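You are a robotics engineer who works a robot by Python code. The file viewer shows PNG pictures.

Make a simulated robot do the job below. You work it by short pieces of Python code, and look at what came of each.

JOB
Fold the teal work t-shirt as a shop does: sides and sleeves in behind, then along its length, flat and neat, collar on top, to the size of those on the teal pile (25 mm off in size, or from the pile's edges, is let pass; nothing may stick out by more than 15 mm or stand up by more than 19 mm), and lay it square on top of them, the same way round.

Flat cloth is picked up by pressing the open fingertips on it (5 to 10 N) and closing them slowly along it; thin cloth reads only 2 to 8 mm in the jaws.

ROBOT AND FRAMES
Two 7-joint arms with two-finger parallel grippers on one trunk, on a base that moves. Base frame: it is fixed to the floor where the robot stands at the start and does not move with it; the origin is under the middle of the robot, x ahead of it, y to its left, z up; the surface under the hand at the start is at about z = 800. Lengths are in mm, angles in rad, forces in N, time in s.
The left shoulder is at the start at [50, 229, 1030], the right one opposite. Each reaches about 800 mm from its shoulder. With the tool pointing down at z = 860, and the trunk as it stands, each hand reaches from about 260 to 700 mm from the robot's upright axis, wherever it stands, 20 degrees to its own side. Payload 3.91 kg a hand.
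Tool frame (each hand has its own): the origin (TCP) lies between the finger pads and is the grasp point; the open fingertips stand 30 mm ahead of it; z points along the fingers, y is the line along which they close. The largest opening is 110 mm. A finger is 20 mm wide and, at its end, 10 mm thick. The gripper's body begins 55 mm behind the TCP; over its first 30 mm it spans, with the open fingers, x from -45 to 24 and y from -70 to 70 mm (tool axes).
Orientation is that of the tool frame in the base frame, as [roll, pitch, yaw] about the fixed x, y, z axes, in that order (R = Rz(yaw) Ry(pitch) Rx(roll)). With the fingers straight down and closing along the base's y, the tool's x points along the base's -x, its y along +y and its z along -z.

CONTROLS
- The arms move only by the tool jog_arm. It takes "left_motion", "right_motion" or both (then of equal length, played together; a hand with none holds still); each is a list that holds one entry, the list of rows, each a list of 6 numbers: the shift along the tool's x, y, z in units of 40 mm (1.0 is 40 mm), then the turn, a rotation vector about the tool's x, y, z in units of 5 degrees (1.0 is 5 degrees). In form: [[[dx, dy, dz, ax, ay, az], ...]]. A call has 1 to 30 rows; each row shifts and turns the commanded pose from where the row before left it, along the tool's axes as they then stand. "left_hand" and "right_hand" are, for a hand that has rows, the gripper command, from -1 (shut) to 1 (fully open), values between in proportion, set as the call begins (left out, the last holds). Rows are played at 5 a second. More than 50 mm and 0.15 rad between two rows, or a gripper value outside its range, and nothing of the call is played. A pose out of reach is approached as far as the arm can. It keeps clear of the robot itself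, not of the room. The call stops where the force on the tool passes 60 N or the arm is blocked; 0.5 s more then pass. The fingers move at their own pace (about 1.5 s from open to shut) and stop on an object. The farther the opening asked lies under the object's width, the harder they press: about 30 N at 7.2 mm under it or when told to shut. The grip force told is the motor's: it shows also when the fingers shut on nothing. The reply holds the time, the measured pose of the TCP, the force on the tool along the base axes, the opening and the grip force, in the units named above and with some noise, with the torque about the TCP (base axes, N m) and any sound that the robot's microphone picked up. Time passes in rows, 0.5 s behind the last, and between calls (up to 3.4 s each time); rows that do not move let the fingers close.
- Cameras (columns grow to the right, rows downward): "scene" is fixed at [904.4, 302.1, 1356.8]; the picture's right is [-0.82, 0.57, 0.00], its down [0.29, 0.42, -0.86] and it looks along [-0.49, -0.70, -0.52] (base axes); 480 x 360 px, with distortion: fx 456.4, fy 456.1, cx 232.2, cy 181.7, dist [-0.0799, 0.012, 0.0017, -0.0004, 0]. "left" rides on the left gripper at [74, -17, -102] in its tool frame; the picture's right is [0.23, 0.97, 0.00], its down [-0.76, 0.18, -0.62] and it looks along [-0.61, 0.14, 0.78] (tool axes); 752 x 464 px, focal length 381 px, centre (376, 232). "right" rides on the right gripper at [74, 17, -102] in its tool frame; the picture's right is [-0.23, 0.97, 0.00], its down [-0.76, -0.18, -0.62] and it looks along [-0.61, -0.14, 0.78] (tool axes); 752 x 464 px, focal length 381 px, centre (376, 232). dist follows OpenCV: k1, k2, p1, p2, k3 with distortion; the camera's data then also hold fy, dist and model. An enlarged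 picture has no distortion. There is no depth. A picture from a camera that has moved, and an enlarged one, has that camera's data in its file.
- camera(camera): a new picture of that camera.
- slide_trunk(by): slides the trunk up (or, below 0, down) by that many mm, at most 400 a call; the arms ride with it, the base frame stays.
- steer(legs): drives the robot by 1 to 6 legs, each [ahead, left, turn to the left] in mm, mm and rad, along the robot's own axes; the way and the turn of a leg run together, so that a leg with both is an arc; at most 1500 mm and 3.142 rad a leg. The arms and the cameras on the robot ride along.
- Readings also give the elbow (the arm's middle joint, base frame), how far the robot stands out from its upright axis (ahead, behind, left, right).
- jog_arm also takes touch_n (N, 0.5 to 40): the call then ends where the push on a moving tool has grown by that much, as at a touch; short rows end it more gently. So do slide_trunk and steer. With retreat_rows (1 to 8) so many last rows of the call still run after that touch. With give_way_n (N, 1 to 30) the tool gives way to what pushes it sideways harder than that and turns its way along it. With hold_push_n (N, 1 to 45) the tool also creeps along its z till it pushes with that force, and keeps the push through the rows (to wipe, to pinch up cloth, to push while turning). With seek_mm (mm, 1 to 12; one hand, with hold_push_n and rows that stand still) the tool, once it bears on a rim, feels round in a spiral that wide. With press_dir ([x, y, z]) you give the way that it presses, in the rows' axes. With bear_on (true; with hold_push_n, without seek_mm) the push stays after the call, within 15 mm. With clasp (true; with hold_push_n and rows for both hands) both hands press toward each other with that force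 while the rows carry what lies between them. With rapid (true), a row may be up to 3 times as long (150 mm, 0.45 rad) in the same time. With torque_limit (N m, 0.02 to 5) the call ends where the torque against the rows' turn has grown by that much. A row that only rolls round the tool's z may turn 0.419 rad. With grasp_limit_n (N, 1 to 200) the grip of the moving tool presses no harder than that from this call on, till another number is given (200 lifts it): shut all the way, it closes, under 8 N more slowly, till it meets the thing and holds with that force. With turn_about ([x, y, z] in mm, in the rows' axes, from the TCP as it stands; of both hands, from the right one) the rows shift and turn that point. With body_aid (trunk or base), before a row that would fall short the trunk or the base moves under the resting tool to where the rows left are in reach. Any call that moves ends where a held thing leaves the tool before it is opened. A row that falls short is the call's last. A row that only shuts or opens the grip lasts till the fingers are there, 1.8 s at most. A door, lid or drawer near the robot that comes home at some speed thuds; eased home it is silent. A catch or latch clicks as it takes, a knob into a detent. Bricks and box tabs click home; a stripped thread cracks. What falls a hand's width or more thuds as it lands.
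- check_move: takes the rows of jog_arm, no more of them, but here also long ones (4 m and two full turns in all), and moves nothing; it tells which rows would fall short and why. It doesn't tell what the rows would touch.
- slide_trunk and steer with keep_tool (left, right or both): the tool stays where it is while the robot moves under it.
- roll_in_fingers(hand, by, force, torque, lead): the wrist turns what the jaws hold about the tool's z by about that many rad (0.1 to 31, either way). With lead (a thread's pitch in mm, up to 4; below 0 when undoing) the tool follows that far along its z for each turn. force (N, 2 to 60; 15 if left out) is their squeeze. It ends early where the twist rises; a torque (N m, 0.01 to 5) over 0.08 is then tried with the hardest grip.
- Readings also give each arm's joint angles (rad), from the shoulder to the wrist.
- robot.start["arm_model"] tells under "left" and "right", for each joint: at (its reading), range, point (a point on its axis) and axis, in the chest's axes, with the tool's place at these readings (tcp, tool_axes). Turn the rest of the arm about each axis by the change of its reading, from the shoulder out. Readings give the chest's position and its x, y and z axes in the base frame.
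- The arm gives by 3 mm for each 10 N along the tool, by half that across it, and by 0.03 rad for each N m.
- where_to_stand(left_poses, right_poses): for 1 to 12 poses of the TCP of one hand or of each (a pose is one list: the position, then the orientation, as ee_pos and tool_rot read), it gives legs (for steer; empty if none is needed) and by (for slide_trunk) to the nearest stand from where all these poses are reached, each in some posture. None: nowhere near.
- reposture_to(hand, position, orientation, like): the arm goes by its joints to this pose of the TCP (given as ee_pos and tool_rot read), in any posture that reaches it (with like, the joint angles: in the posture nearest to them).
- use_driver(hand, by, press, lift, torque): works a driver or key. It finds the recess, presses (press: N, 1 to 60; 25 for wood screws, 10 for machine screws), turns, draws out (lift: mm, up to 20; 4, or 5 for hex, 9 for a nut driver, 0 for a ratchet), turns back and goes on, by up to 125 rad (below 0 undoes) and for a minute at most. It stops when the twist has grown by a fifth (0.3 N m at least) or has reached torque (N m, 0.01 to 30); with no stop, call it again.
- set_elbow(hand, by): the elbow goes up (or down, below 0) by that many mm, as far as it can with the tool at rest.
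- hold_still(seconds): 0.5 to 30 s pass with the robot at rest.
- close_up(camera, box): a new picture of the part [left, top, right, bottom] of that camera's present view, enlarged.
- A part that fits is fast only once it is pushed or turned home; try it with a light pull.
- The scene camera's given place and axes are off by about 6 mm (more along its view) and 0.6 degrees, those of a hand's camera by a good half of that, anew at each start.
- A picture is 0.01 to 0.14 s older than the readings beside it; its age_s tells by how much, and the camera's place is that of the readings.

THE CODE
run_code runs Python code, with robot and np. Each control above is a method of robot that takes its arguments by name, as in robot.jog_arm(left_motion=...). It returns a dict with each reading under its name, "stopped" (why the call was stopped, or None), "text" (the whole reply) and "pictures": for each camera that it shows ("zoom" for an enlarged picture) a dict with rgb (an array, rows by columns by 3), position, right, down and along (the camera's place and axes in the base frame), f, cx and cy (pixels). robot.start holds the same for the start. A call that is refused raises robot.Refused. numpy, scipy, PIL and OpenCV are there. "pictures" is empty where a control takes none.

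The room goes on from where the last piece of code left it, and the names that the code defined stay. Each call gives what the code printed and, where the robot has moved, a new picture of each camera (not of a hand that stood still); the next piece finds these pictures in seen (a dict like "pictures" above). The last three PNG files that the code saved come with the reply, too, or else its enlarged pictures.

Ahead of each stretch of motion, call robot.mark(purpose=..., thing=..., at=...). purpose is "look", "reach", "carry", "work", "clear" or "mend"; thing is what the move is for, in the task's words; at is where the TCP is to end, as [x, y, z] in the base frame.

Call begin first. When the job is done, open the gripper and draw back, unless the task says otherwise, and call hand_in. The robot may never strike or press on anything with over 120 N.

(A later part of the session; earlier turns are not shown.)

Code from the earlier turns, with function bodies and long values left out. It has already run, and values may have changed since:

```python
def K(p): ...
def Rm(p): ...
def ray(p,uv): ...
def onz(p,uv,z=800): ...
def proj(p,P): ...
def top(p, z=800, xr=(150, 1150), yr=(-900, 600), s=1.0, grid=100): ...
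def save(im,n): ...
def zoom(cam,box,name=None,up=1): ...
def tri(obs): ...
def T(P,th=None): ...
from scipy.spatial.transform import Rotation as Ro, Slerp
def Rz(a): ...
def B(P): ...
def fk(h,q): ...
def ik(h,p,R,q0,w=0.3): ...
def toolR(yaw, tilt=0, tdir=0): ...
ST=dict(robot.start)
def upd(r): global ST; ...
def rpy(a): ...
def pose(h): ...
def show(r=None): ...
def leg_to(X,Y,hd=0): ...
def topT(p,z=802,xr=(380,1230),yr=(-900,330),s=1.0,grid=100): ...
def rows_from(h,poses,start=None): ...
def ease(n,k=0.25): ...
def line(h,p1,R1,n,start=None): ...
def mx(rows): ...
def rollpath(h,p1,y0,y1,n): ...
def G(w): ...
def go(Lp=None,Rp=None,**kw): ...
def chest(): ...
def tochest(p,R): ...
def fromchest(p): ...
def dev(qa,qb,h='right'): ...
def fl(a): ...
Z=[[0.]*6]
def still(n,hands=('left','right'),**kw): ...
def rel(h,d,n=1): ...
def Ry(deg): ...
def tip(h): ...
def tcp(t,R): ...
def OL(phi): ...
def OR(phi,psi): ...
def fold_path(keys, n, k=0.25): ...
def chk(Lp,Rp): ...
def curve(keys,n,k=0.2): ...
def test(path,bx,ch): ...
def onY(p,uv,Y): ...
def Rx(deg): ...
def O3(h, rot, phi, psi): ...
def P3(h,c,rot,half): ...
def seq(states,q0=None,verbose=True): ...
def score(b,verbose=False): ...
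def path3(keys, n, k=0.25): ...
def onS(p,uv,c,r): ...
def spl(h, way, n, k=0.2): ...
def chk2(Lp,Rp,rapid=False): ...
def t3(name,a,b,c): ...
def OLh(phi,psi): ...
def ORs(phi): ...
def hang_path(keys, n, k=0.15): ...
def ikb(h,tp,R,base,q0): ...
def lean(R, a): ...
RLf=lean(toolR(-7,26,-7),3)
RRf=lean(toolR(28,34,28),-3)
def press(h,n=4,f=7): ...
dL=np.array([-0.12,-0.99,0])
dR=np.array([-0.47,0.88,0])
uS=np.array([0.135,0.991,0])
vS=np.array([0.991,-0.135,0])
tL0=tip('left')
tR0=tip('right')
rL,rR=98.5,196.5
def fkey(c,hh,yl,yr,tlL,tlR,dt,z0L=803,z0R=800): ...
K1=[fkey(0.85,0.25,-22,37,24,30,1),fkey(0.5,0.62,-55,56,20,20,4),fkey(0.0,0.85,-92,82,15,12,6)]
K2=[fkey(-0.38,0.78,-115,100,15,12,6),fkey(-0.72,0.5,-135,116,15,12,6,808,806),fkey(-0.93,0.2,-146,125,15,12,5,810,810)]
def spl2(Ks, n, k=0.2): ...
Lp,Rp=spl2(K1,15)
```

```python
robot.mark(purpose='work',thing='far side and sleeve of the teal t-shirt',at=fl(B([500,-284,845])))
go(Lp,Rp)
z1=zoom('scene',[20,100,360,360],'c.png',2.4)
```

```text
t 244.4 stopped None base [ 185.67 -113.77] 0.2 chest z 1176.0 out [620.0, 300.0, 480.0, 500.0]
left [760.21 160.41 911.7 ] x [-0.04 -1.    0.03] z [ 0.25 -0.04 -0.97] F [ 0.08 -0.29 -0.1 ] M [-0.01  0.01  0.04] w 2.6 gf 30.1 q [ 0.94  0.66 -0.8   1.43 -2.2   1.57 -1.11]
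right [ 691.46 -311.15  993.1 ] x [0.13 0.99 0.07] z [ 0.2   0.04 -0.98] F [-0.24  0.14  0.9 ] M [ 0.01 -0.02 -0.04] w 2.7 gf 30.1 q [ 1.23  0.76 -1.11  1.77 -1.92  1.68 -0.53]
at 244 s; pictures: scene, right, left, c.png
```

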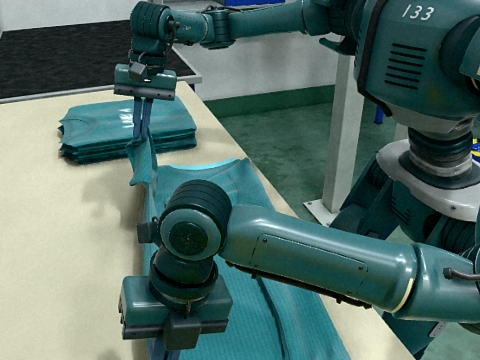

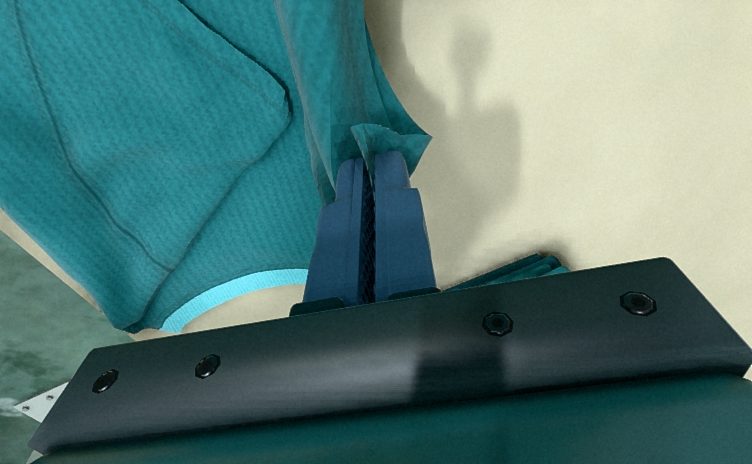

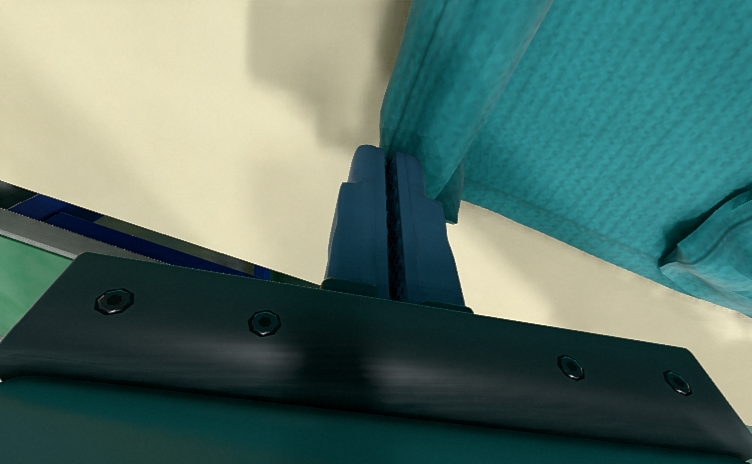

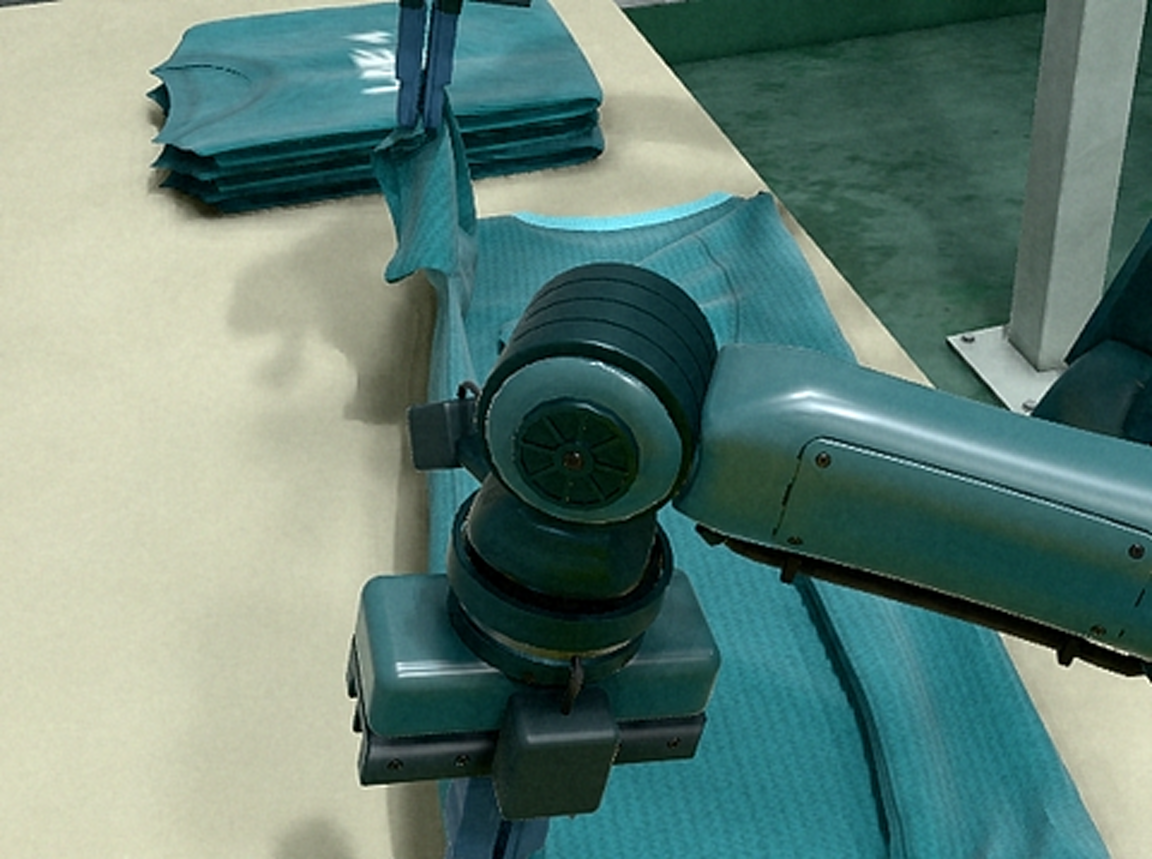

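```python
robot.mark(purpose='work',thing='far side and sleeve of the teal t-shirt',at=fl(B([500,-284,845])))
Lp,Rp=spl2(K2,13)
if chk2(Lp,Rp): go(Lp,Rp)
z1=zoom('scene',[100,130,400,360],'c.png',2.4)
save(topT(z1,z=804,xr=(380,850),yr=(-520,260),s=1.5,grid=50),'b.png')
```

```text
[(11.6, 0.098), (23.1, 0.077)] every row is in reach
t 247.6 stopped None base [ 185.67 -113.77] 0.2 chest z 1176.0 out [520.0, 300.0, 540.0, 540.0]
left [669.   172.19 858.7 ] x [-0.8  -0.57 -0.19] z [ 0.26 -0.04 -0.97] F [-0.07 -0.53  0.5 ] M [-0.05  0.01  0.04] w 2.7 gf 30.0 q [ 0.74  0.94 -0.92  1.8  -2.16  1.38 -1.84]
right [ 510.33 -287.44  879.6 ] x [-0.57  0.82 -0.09] z [ 0.2   0.04 -0.98] F [-0.19 -0.05  0.3 ] M [ 0.05 -0.03 -0.03] w 2.7 gf 30.0 q [ 0.93  0.97 -1.36  2.38 -2.23  1.53 -0.82]
at 248 s; pictures: scene, right, left, c.png, b.png
```

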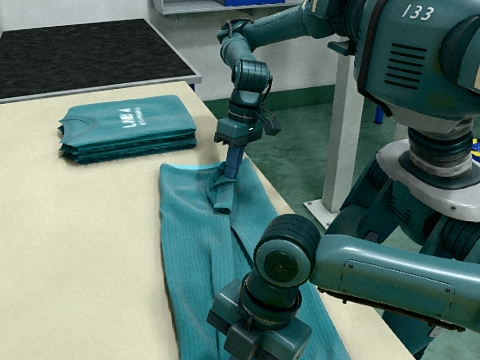

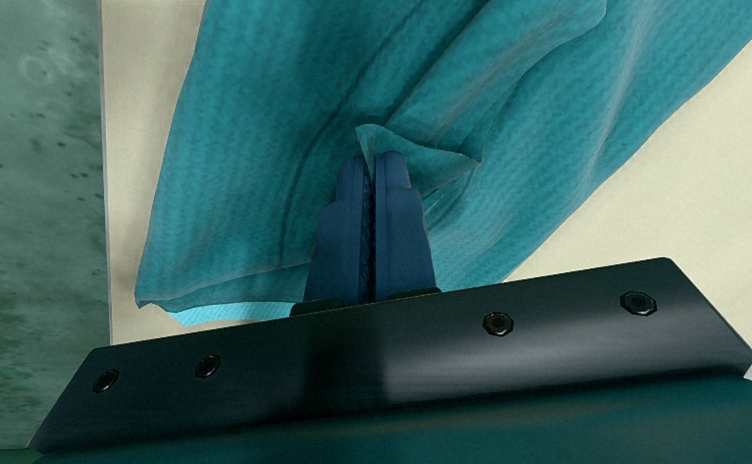

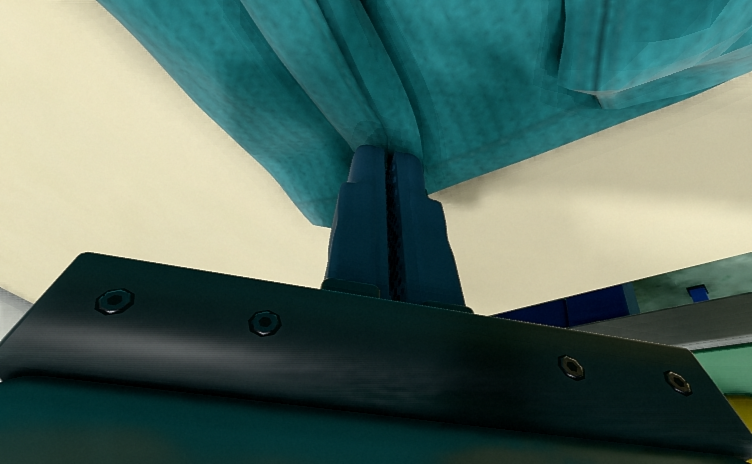

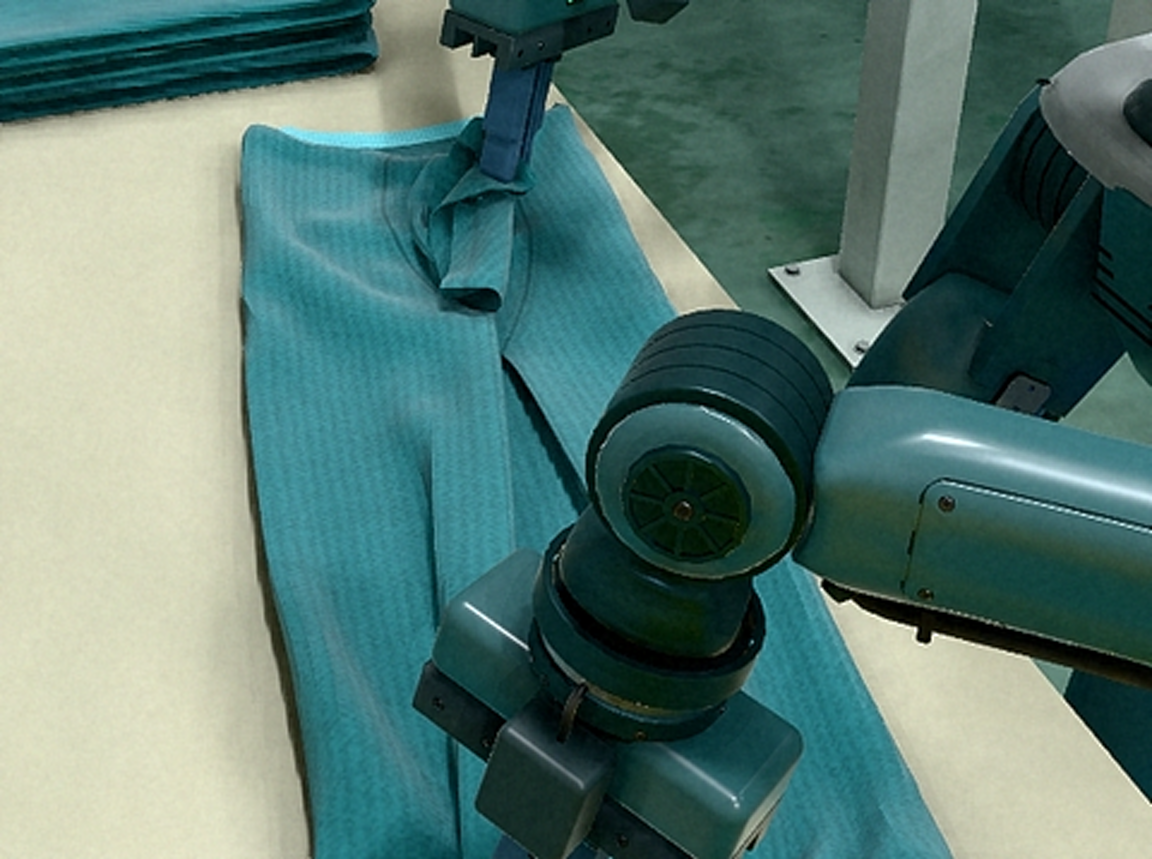

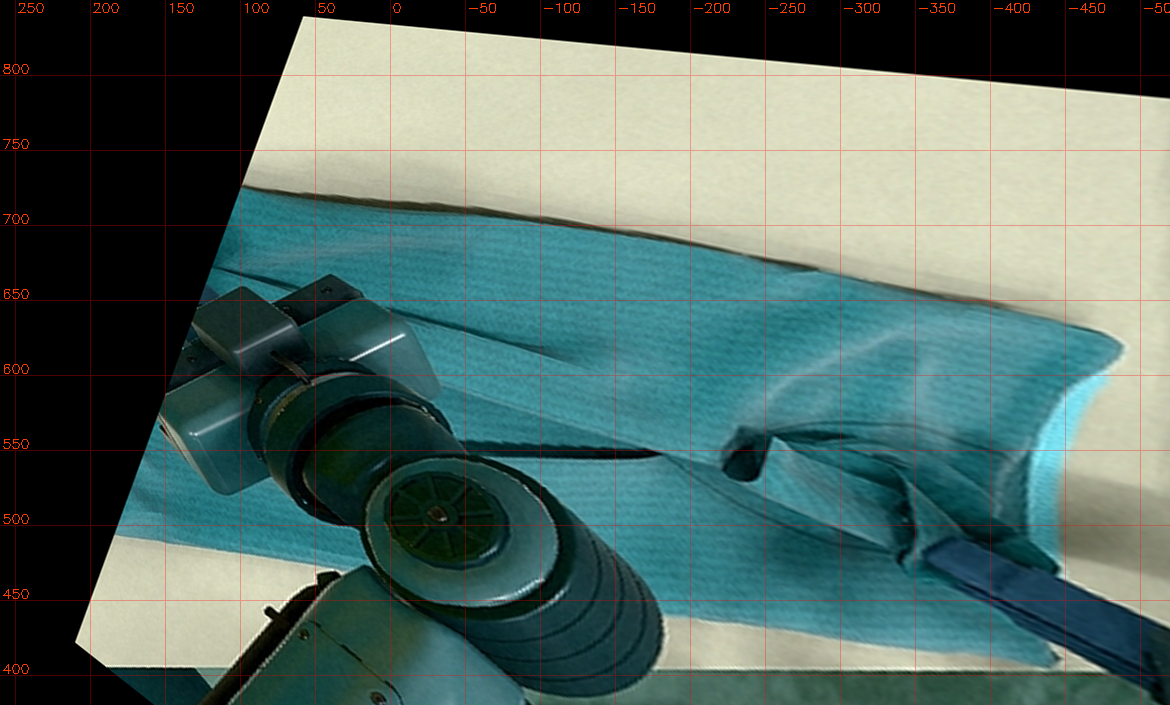

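```python
robot.mark(purpose='mend',thing='far side and sleeve of the teal t-shirt',at=fl(B([765,-320,975])))
K3=[fkey(-0.55,0.6,-125,108,15,12,6),fkey(-0.05,0.9,-98,86,15,12,7),fkey(0.38,0.72,-75,66,18,18,6)]
Lp,Rp=spl2(K3,15)
if chk2(Lp,Rp): go(Lp,Rp)
z1=zoom('scene',[60,100,360,360],'c.png',2.4)
```

```text
[(13.2, 0.099), (26.4, 0.088)] every row is in reach
t 251.2 stopped None base [ 185.67 -113.77] 0.2 chest z 1175.5 out [650.0, 300.0, 460.0, 480.0]
left [796.17 156.86 902.2 ] x [ 0.24 -0.96  0.12] z [ 0.3  -0.04 -0.95] F [0.17 0.15 0.4 ] M [ 0.01  0.04 -0.05] w 2.6 gf 30.2 q [ 0.95  0.56 -0.76  1.28 -2.29  1.49 -0.89]
right [ 762.92 -322.09  969.3 ] x [0.38 0.91 0.17] z [ 0.3   0.05 -0.95] F [-0.58 -0.15  0.7 ] M [ 0.   -0.01  0.04] w 2.7 gf 29.5 q [ 1.19  0.67 -1.08  1.52 -2.05  1.53 -0.41]
at 251 s; pictures: scene, right, left, c.png
```

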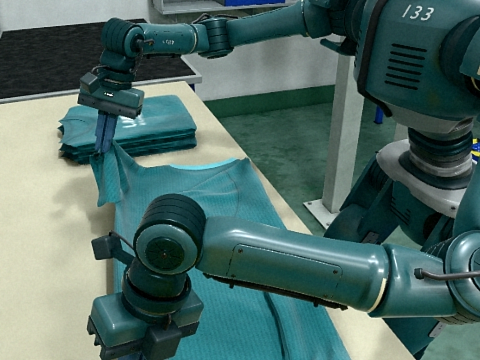

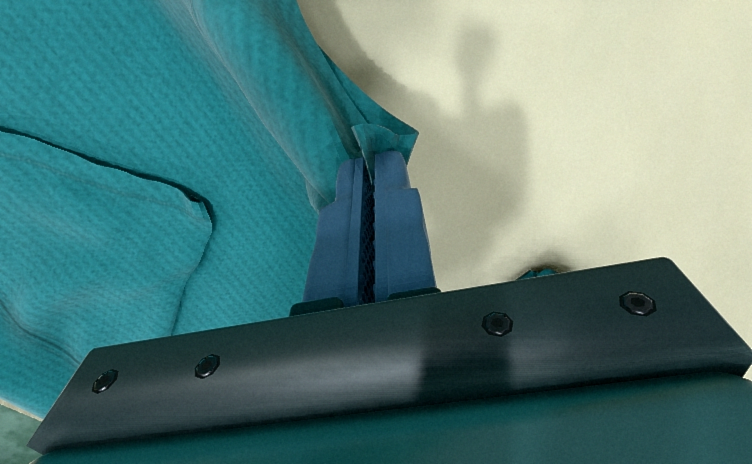

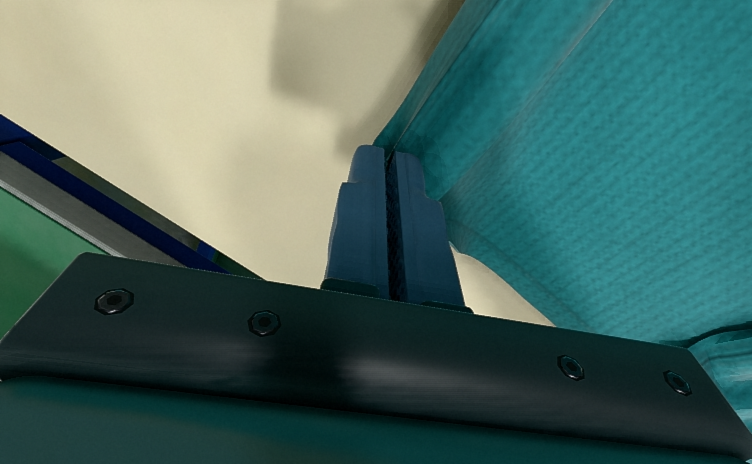

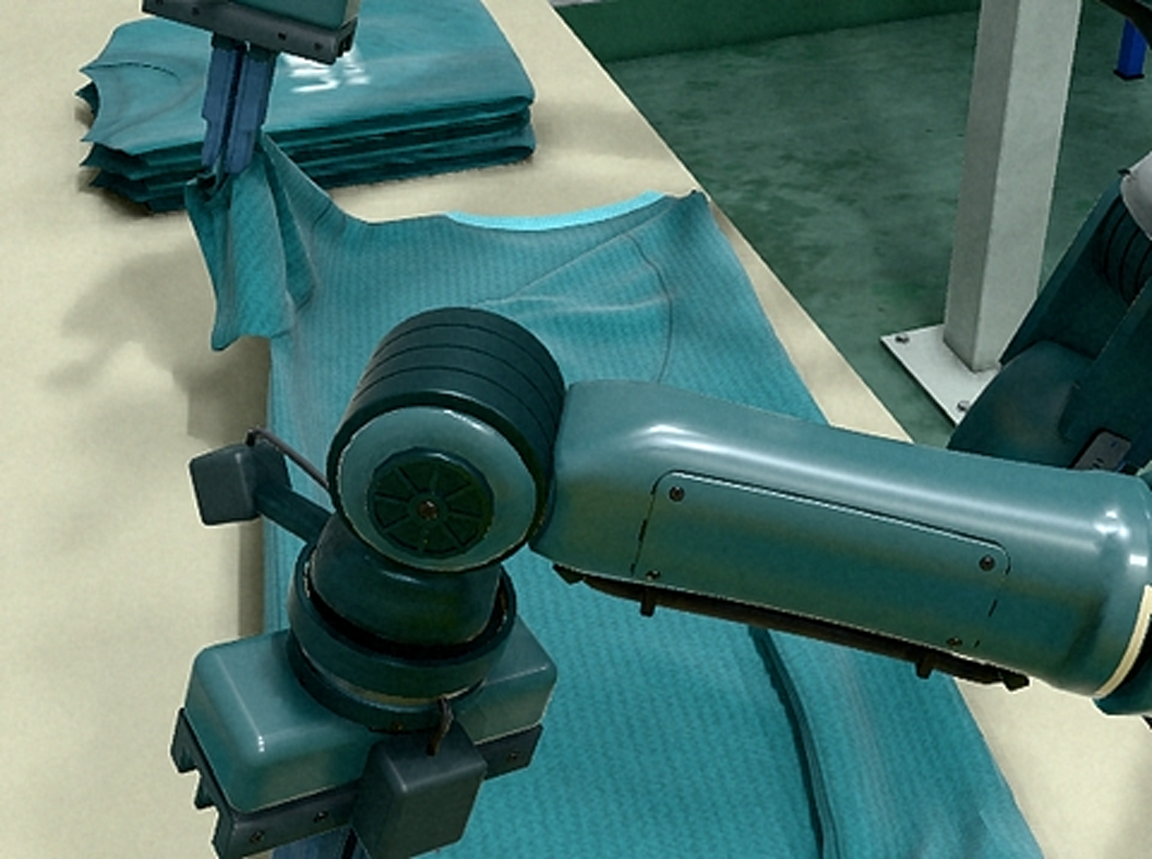

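```python
def fkey2(c,hL,hR,RL_,RR_,dt):
    pL=tL0-vS*rL*(1-c)+uS*dt;pL[2]=802+hL
    pR=tR0-vS*rR*(1-c)-uS*dt*0.3;pR[2]=802+hR
    return (pL,RL_),(pR,RR_)
K4=[fkey2(0.05,72,142,toolR(-98,18,-70),toolR(80,34,70),7),
    fkey2(-0.3,50,100,toolR(-120,20,-75),toolR(95,40,70),8),
    fkey2(-0.55,32,62,toolR(-140,20,-80),toolR(106,40,70),8),
    fkey2(-0.8,17,32,toolR(-155,20,-85),toolR(116,36,70),7)]
Lp,Rp=spl2(K4,18);chk2(Lp,Rp)
K5=K4+[fkey2(-1.02,12,22,toolR(-160,20,-85),toolR(122,32,72),6)]
a,b=spl2(K5,20);chk2(a,b)
for k in K5: print(k[0][0],k[1][0])
print(ikb('right',K5[-1][1][0],K5[-1][1][1],(185.6,-113.8,0,1175),ST['right_joint angles']))
print(ikb('left',K5[-1][0][0],K5[-1][0][1],(185.6,-113.8,0,1175),ST['left_joint angles']))
```

```text
[(11.8, 0.103), (23.6, 0.098)] every row is in reach
[(11.9, 0.104), (23.9, 0.1)] every row is in reach
[772.86 160.86 874.  ] [ 707.68 -311.91  944.  ]
[738.83 166.51 852.  ] [ 639.48 -302.92  902.  ]
[714.43 169.83 834.  ] [ 590.8  -296.29  864.  ]
[689.89 172.17 819.  ] [ 542.16 -289.36  834.  ]
[668.28 174.1  814.  ] [ 499.36 -283.23  824.  ]
(array([ 0.76,  1.29, -1.37,  2.3 , -1.98,  0.75, -1.15]), np.float64(0.0), array([ 310., -636., 1103.]))
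(array([ 0.65,  0.87, -0.7 ,  1.51, -1.8 ,  1.46, -2.43]), np.float64(0.0), array([ 376.,  343., 1017.]))
at 252 s; pictures: scene
```

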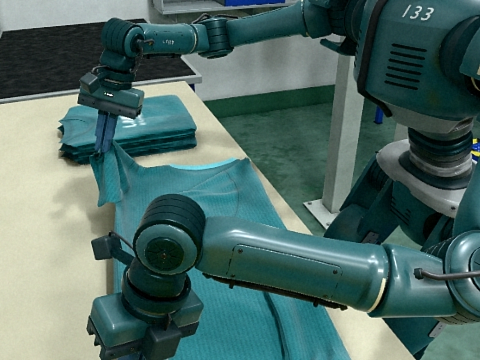

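```python
robot.mark(purpose='work',thing='far side and sleeve of the teal t-shirt',at=fl(B([536,-306,858])))
go(Lp,Rp)
z1=zoom('scene',[100,130,400,360],'c.png',2.4)
save(topT(z1,z=804,xr=(380,850),yr=(-520,260),s=1.5,grid=50),'b.png')
```

```text
t 255.8 stopped None base [ 185.67 -113.77] 0.2 chest z 1174.8 out [550.0, 300.0, 520.0, 590.0]
left [689.7  182.75 847.6 ] x [-0.91 -0.4   0.12] z [ 0.03 -0.34 -0.94] F [-0.07 -0.12  0.3 ] M [-0.01 -0.01  0.03] w 2.6 gf 30.6 q [ 0.73  0.81 -0.72  1.41 -1.81  1.49 -2.36]
right [ 535.8  -306.64  858.7 ] x [-0.49  0.77  0.41] z [ 0.2   0.55 -0.81] F [ 0.08 -0.29  0.2 ] M [ 0.    0.02 -0.04] w 2.7 gf 29.9 q [ 0.45  1.24 -0.93  2.19 -1.82  0.81 -1.26]
at 256 s; pictures: scene, right, left, c.png, b.png
```

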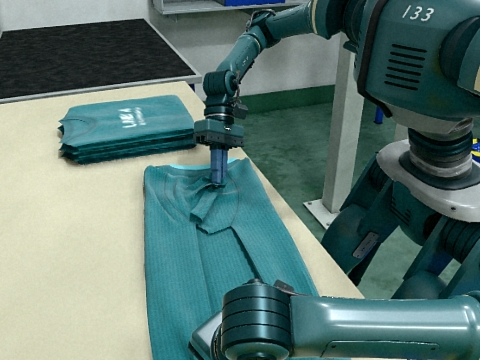

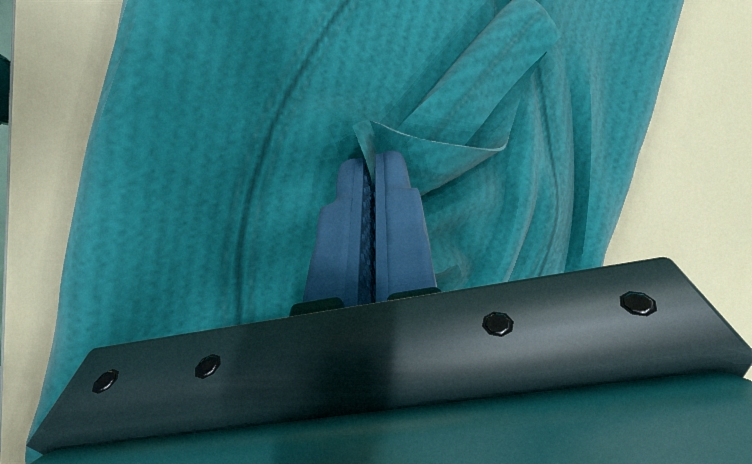

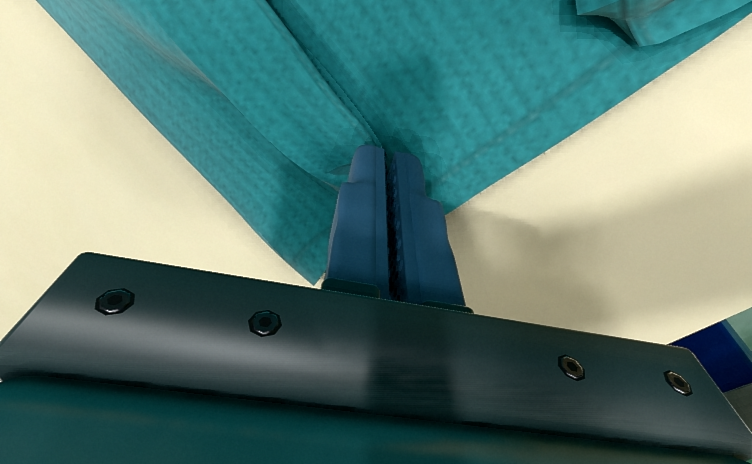

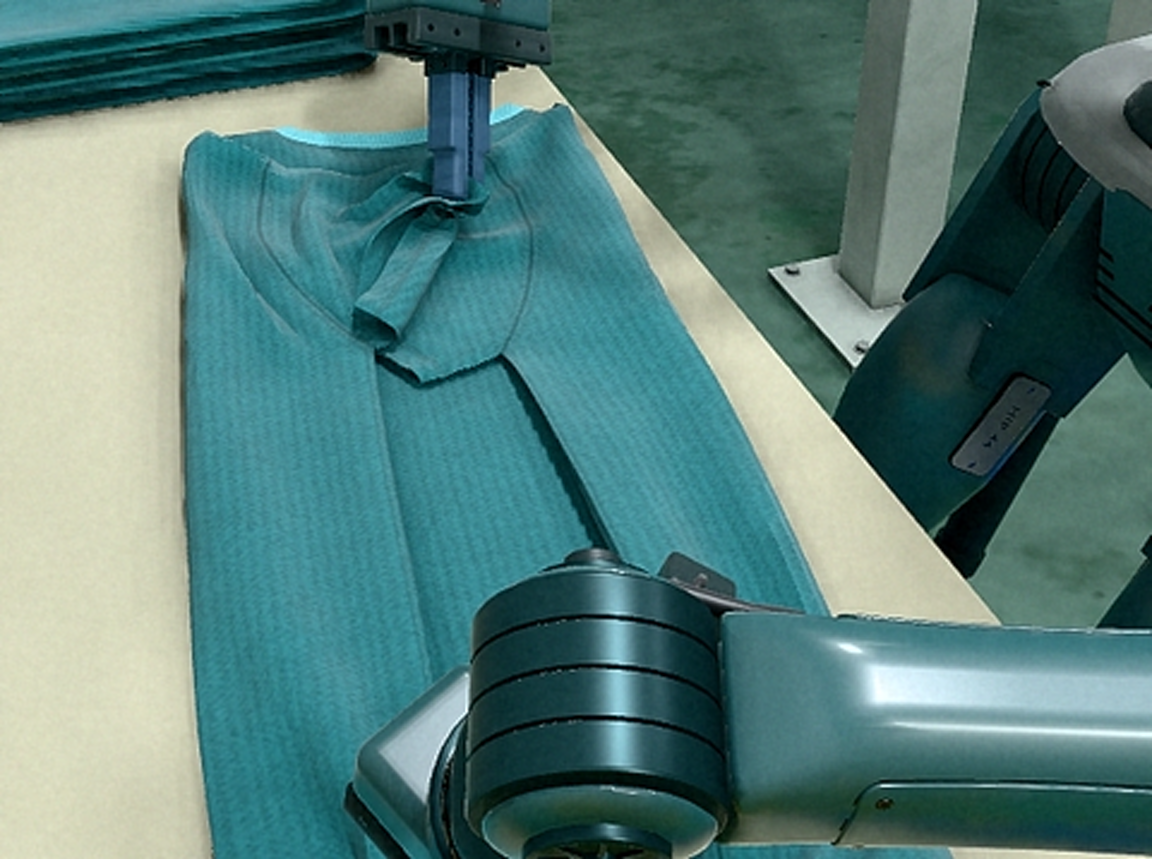

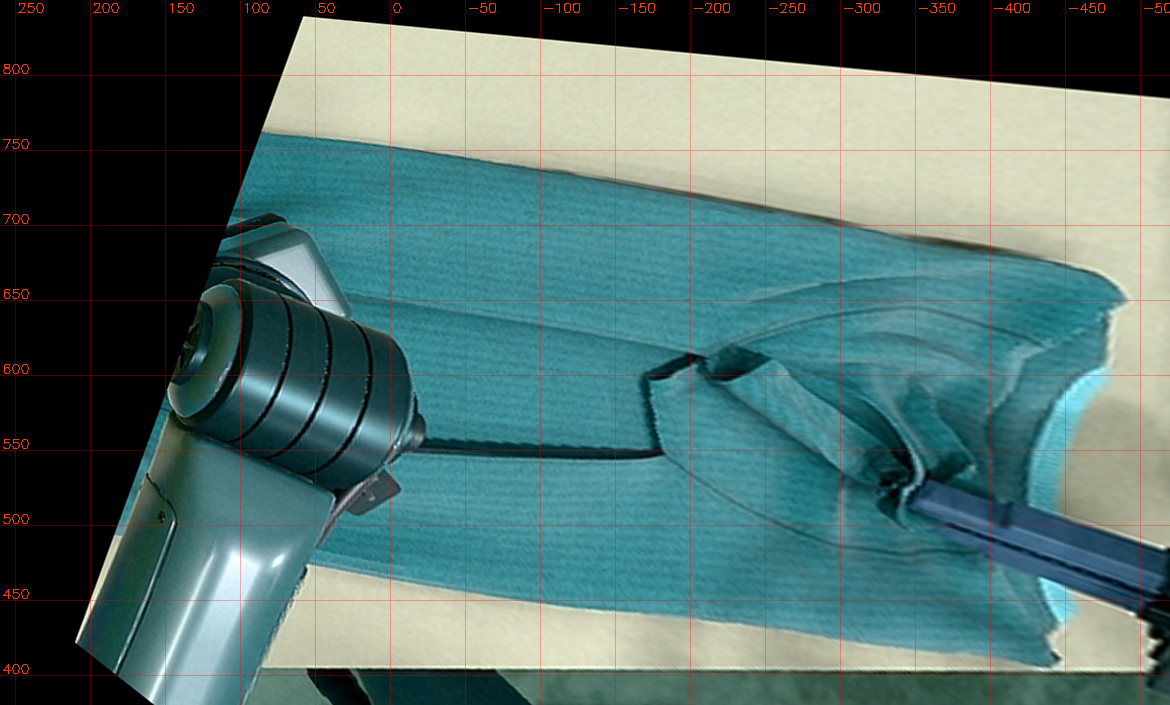

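```python
pl=seen['left'];pr=seen['right']
def S(P):
    P=np.atleast_2d(np.array(P,float));return np.c_[P@vS,P@uS]
print('F crease (left cam)',S(T(onz(pl,[[316,285],[180,150],[45,5]],804))),'N crease',S([[476,20,0],[489,120,0]]))
print('hem',S(T(onz(pl,[[450,212],[600,108],[745,10]],801))),'tips',S(tip('left')),S(tip('right')))
print('right cam F crease',S(T(onz(pr,[[608,255],[645,140],[683,5]],804))),'N crease',S(T(onz(pr,[[122,5],[80,170],[55,340]],806))))
save(topT(pl,z=803,xr=(480,850),yr=(-50,280),s=2.2,grid=50),'a.png')
zr=zoom('right',[330,0,640,280],'b.png',1.4)
```

```text
F crease (left cam) [[738.25 291.6 ]
 [743.6  193.85]
 [743.49 107.07]] N crease [[469.02  84.08]
 [468.4  184.94]]
hem [[654.32 299.33]
 [586.9  297.56]
 [543.45 297.06]] tips [[661.07 264.13]] [[ 576.19 -214.35]]
right cam F crease [[ 746.5  -216.76]
 [ 750.13 -142.15]
 [ 749.93  -57.62]] N crease [[ 473.57 -178.05]
 [ 472.32 -241.18]
 [ 476.65 -307.23]]
at 256 s; pictures: a.png, b.png
```

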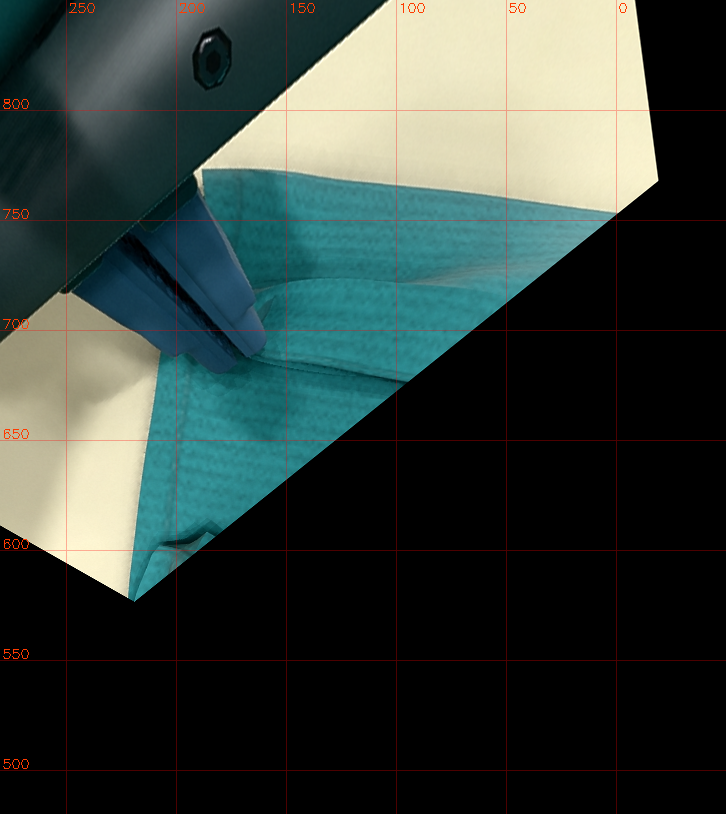

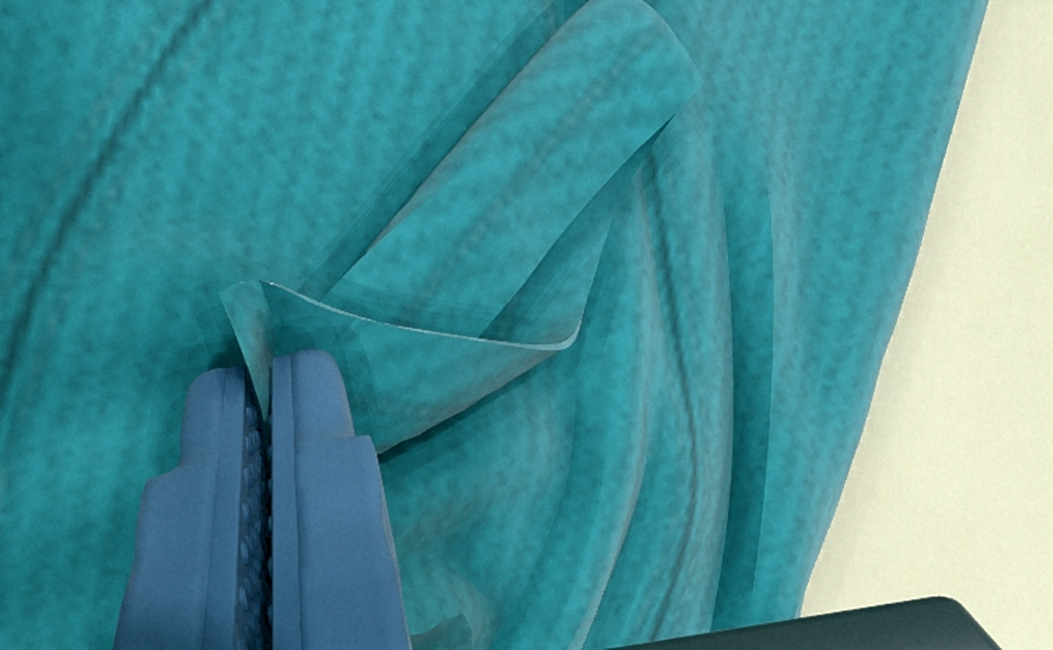

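```python
K6=[((np.array([661,178,815.]),toolR(-160,20,-85)),(np.array([503,-284,828.]),toolR(120,34,70)))]
Lp,Rp=spl2(K6,5)
if chk2(Lp,Rp): go(Lp,Rp)
z1=zoom('scene',[100,130,400,360])
save(topT(z1,z=804,xr=(380,850),yr=(-520,260),s=1.5,grid=50),'b.png')
z2=zoom('scene',[135,145,275,250],'c.png',2.4)
```

```text
[(7.1, 0.021), (9.2, 0.017)] every row is in reach
t 257.3 stopped None base [ 185.67 -113.77] 0.2 chest z 1174.8 out [520.0, 300.0, 530.0, 590.0]
left [659.8  187.68 843.1 ] x [-0.94 -0.33  0.09] z [ 0.03 -0.34 -0.94] F [ 0.24 -0.14  0.3 ] M [-0.03  0.    0.02] w 2.6 gf 30.2 q [ 0.65  0.9  -0.71  1.54 -1.78  1.45 -2.41]
right [ 498.04 -299.74  852.5 ] x [-0.53  0.77  0.36] z [ 0.19  0.53 -0.83] F [-0.19 -0.05  0.5 ] M [-0.02 -0.01 -0.06] w 2.7 gf 30.0 q [ 0.38  1.28 -0.96  2.3  -1.97  0.79 -1.19]
at 258 s; pictures: scene, right, left, b.png, c.png
```

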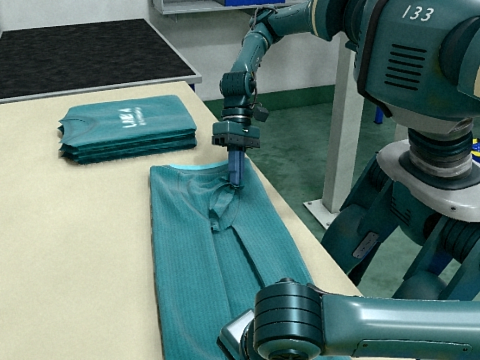

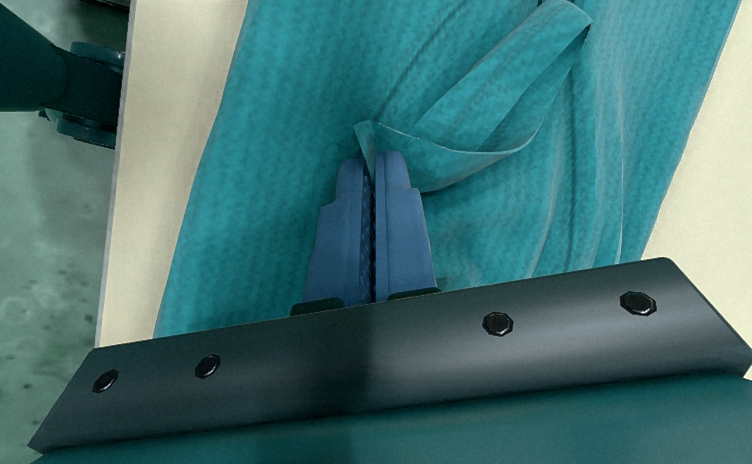

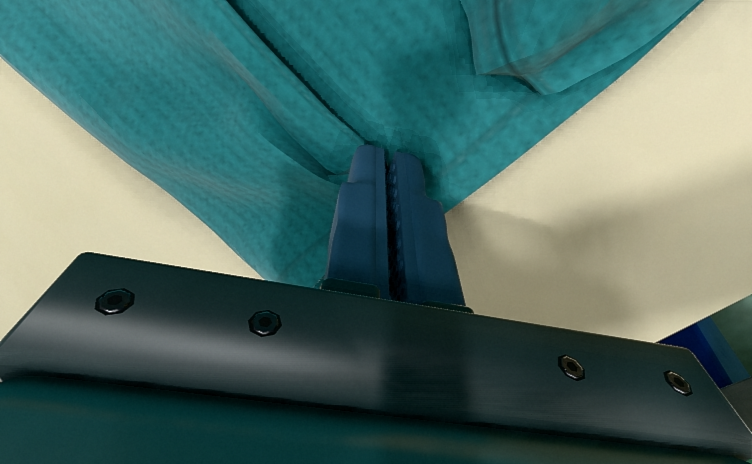

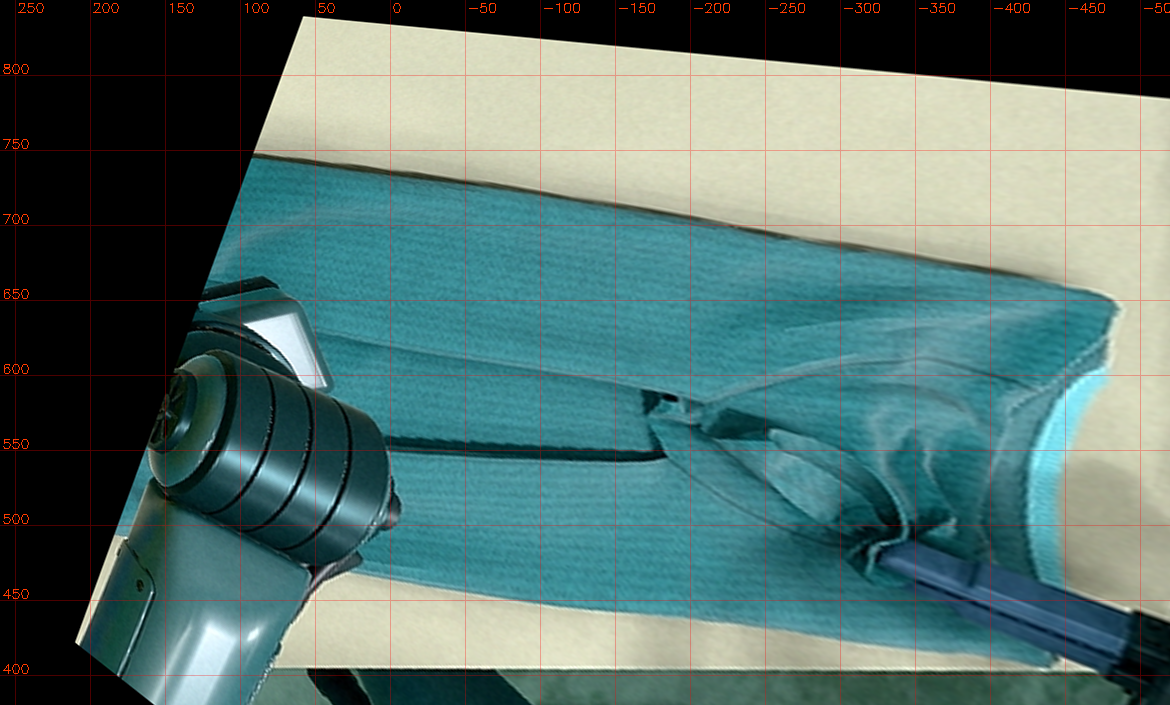

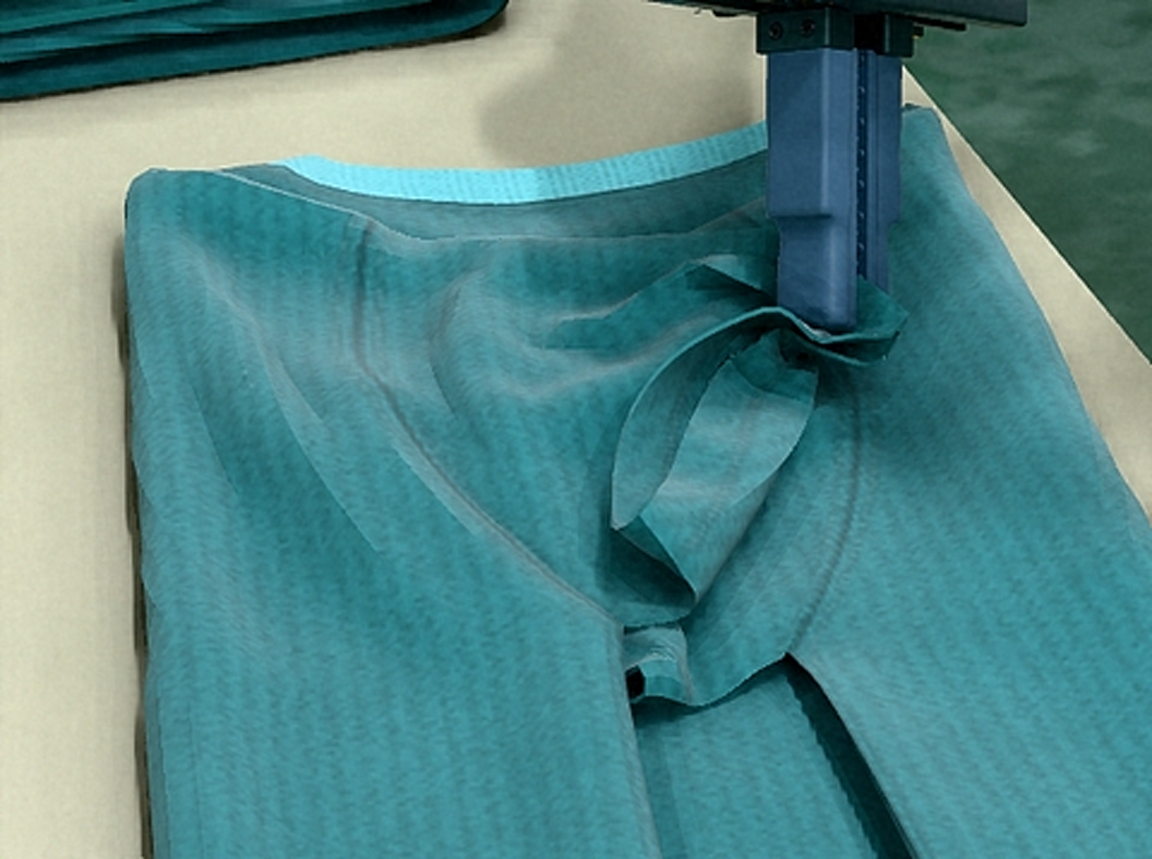

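```python
pl=seen['left'];pr=seen['right']
print(T(np.array(pr['position'])))
zr=zoom('right',[330,0,752,290],'c.png',1.4)
save(np.hstack([topT(z2,z=815,xr=(420,740),yr=(-480,-130),s=2.2,grid=50),topT(pr,z=815,xr=(420,740),yr=(-480,-130),s=2.2,grid=50)]),'a.png')
save(topT(pl,z=803,xr=(450,800),yr=(-50,280),s=2.2,grid=50),'b.png')
```

```text
[ 453.14 -290.04  971.3 ]
at 258 s; pictures: c.png, a.png, b.png
```

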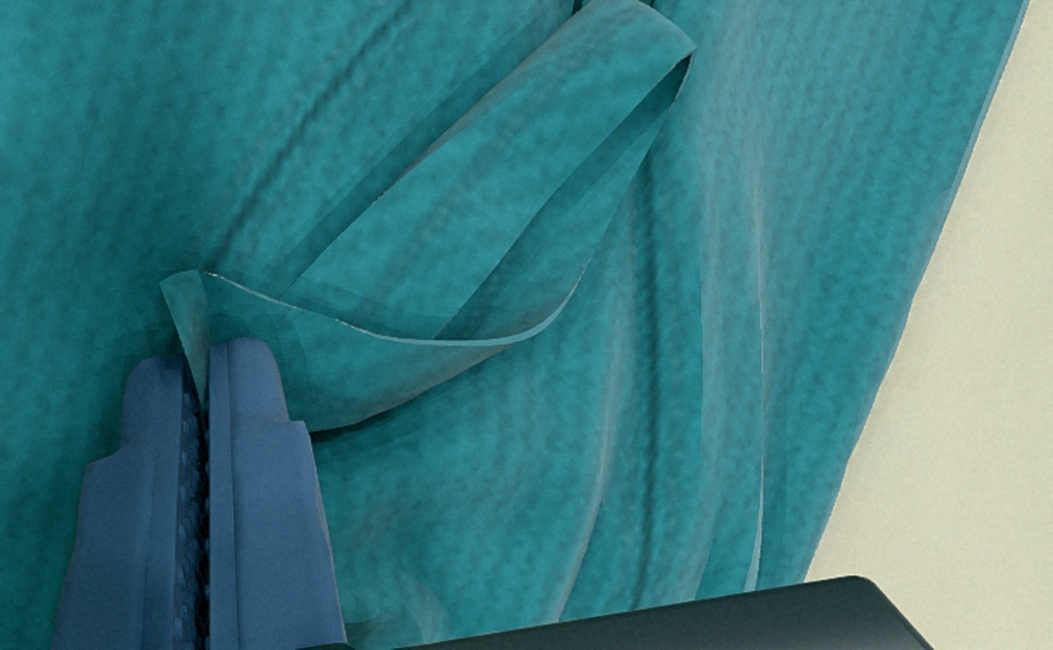

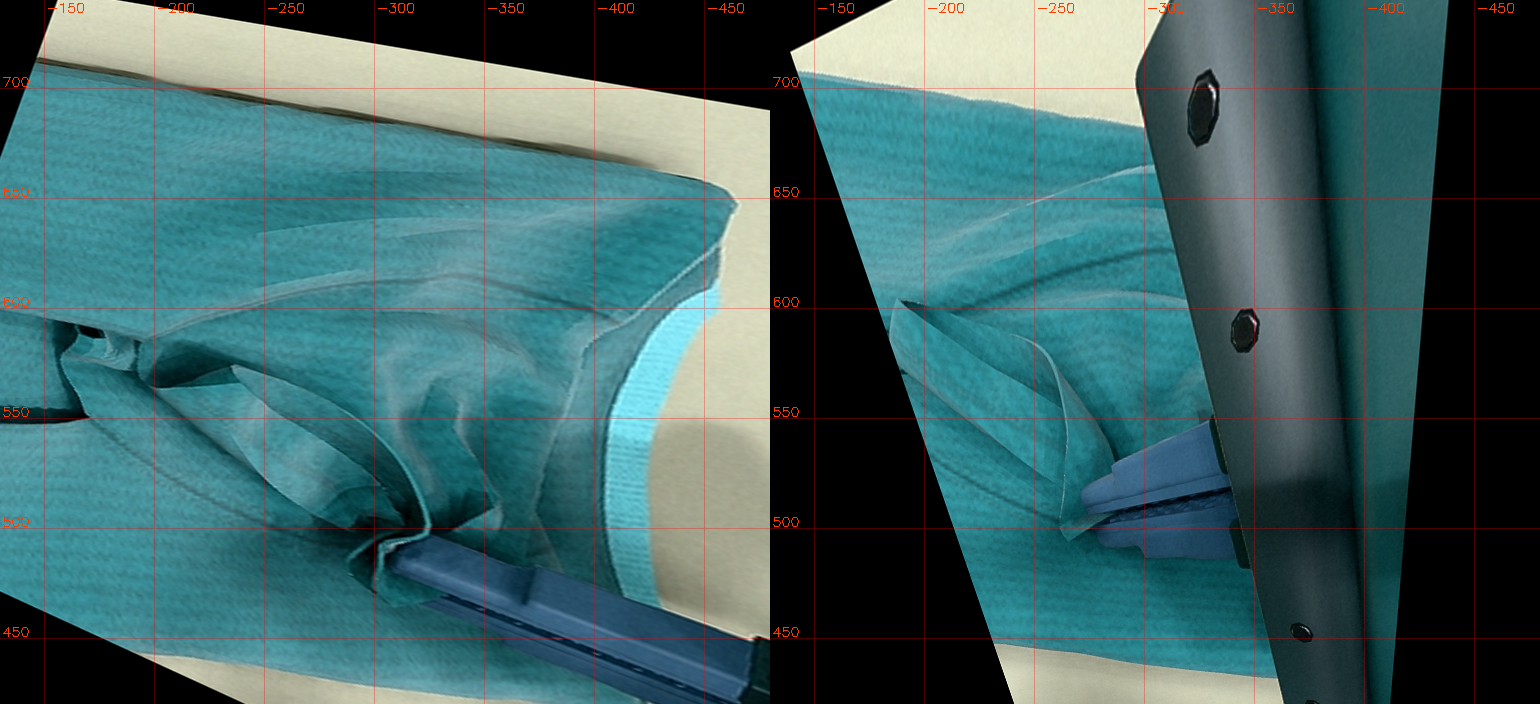

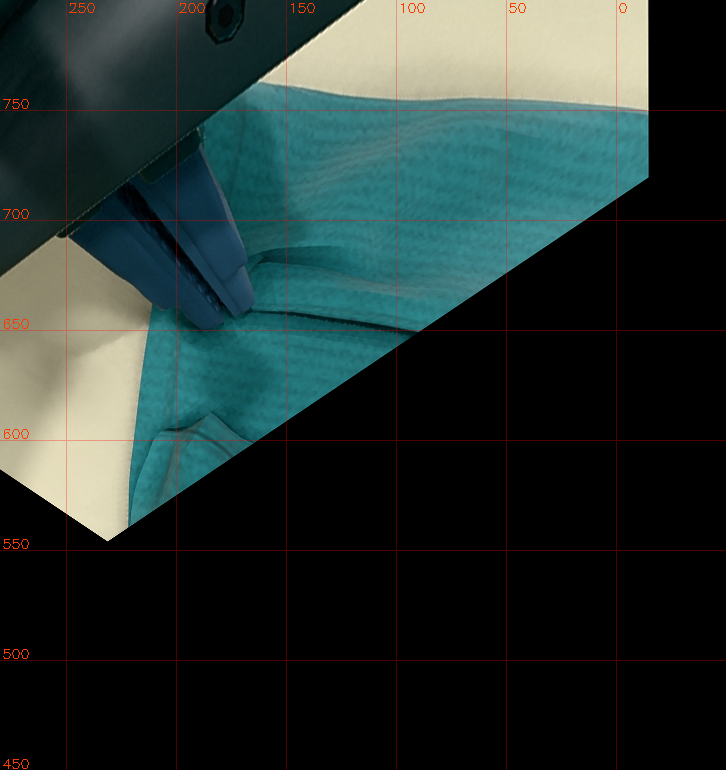

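```python
robot.mark(purpose='mend',thing='far side and sleeve of the teal t-shirt',at=fl(B([705,-328,1000])))
K7=[fkey2(-0.6,58,110,toolR(-135,20,-80),toolR(105,38,70),7),
    fkey2(-0.15,88,172,toolR(-108,18,-75),toolR(88,40,72),7),
    fkey2(0.1,86,172,toolR(-95,18,-70),toolR(80,40,72),7)]
Lp,Rp=spl2(K7,13)
if chk2(Lp,Rp): go(Lp,Rp)
z1=zoom('scene',[100,100,290,260],'c.png',2.4)
```

```text
[(15.2, 0.107), (26.1, 0.068)] every row is in reach
t 260.7 stopped None base [ 185.67 -113.77] 0.2 chest z 1175.4 out [640.0, 300.0, 460.0, 540.0]
left [774.61 169.01 916.4 ] x [-0.11 -0.95  0.28] z [ 0.1  -0.29 -0.95] F [0.29 0.08 0.2 ] M [ 0.01  0.02 -0.05] w 2.6 gf 30.1 q [ 1.    0.6  -0.7   1.14 -1.97  1.61 -1.38]
right [ 710.41 -329.57  997.3 ] x [0.09 0.77 0.64] z [ 0.2   0.61 -0.77] F [-0.27 -0.17  0.7 ] M [-0.07 -0.01  0.  ] w 2.7 gf 30.0 q [ 0.95  0.9  -0.78  1.62 -1.48  1.32 -0.88]
at 261 s; pictures: scene, right, left, c.png
```

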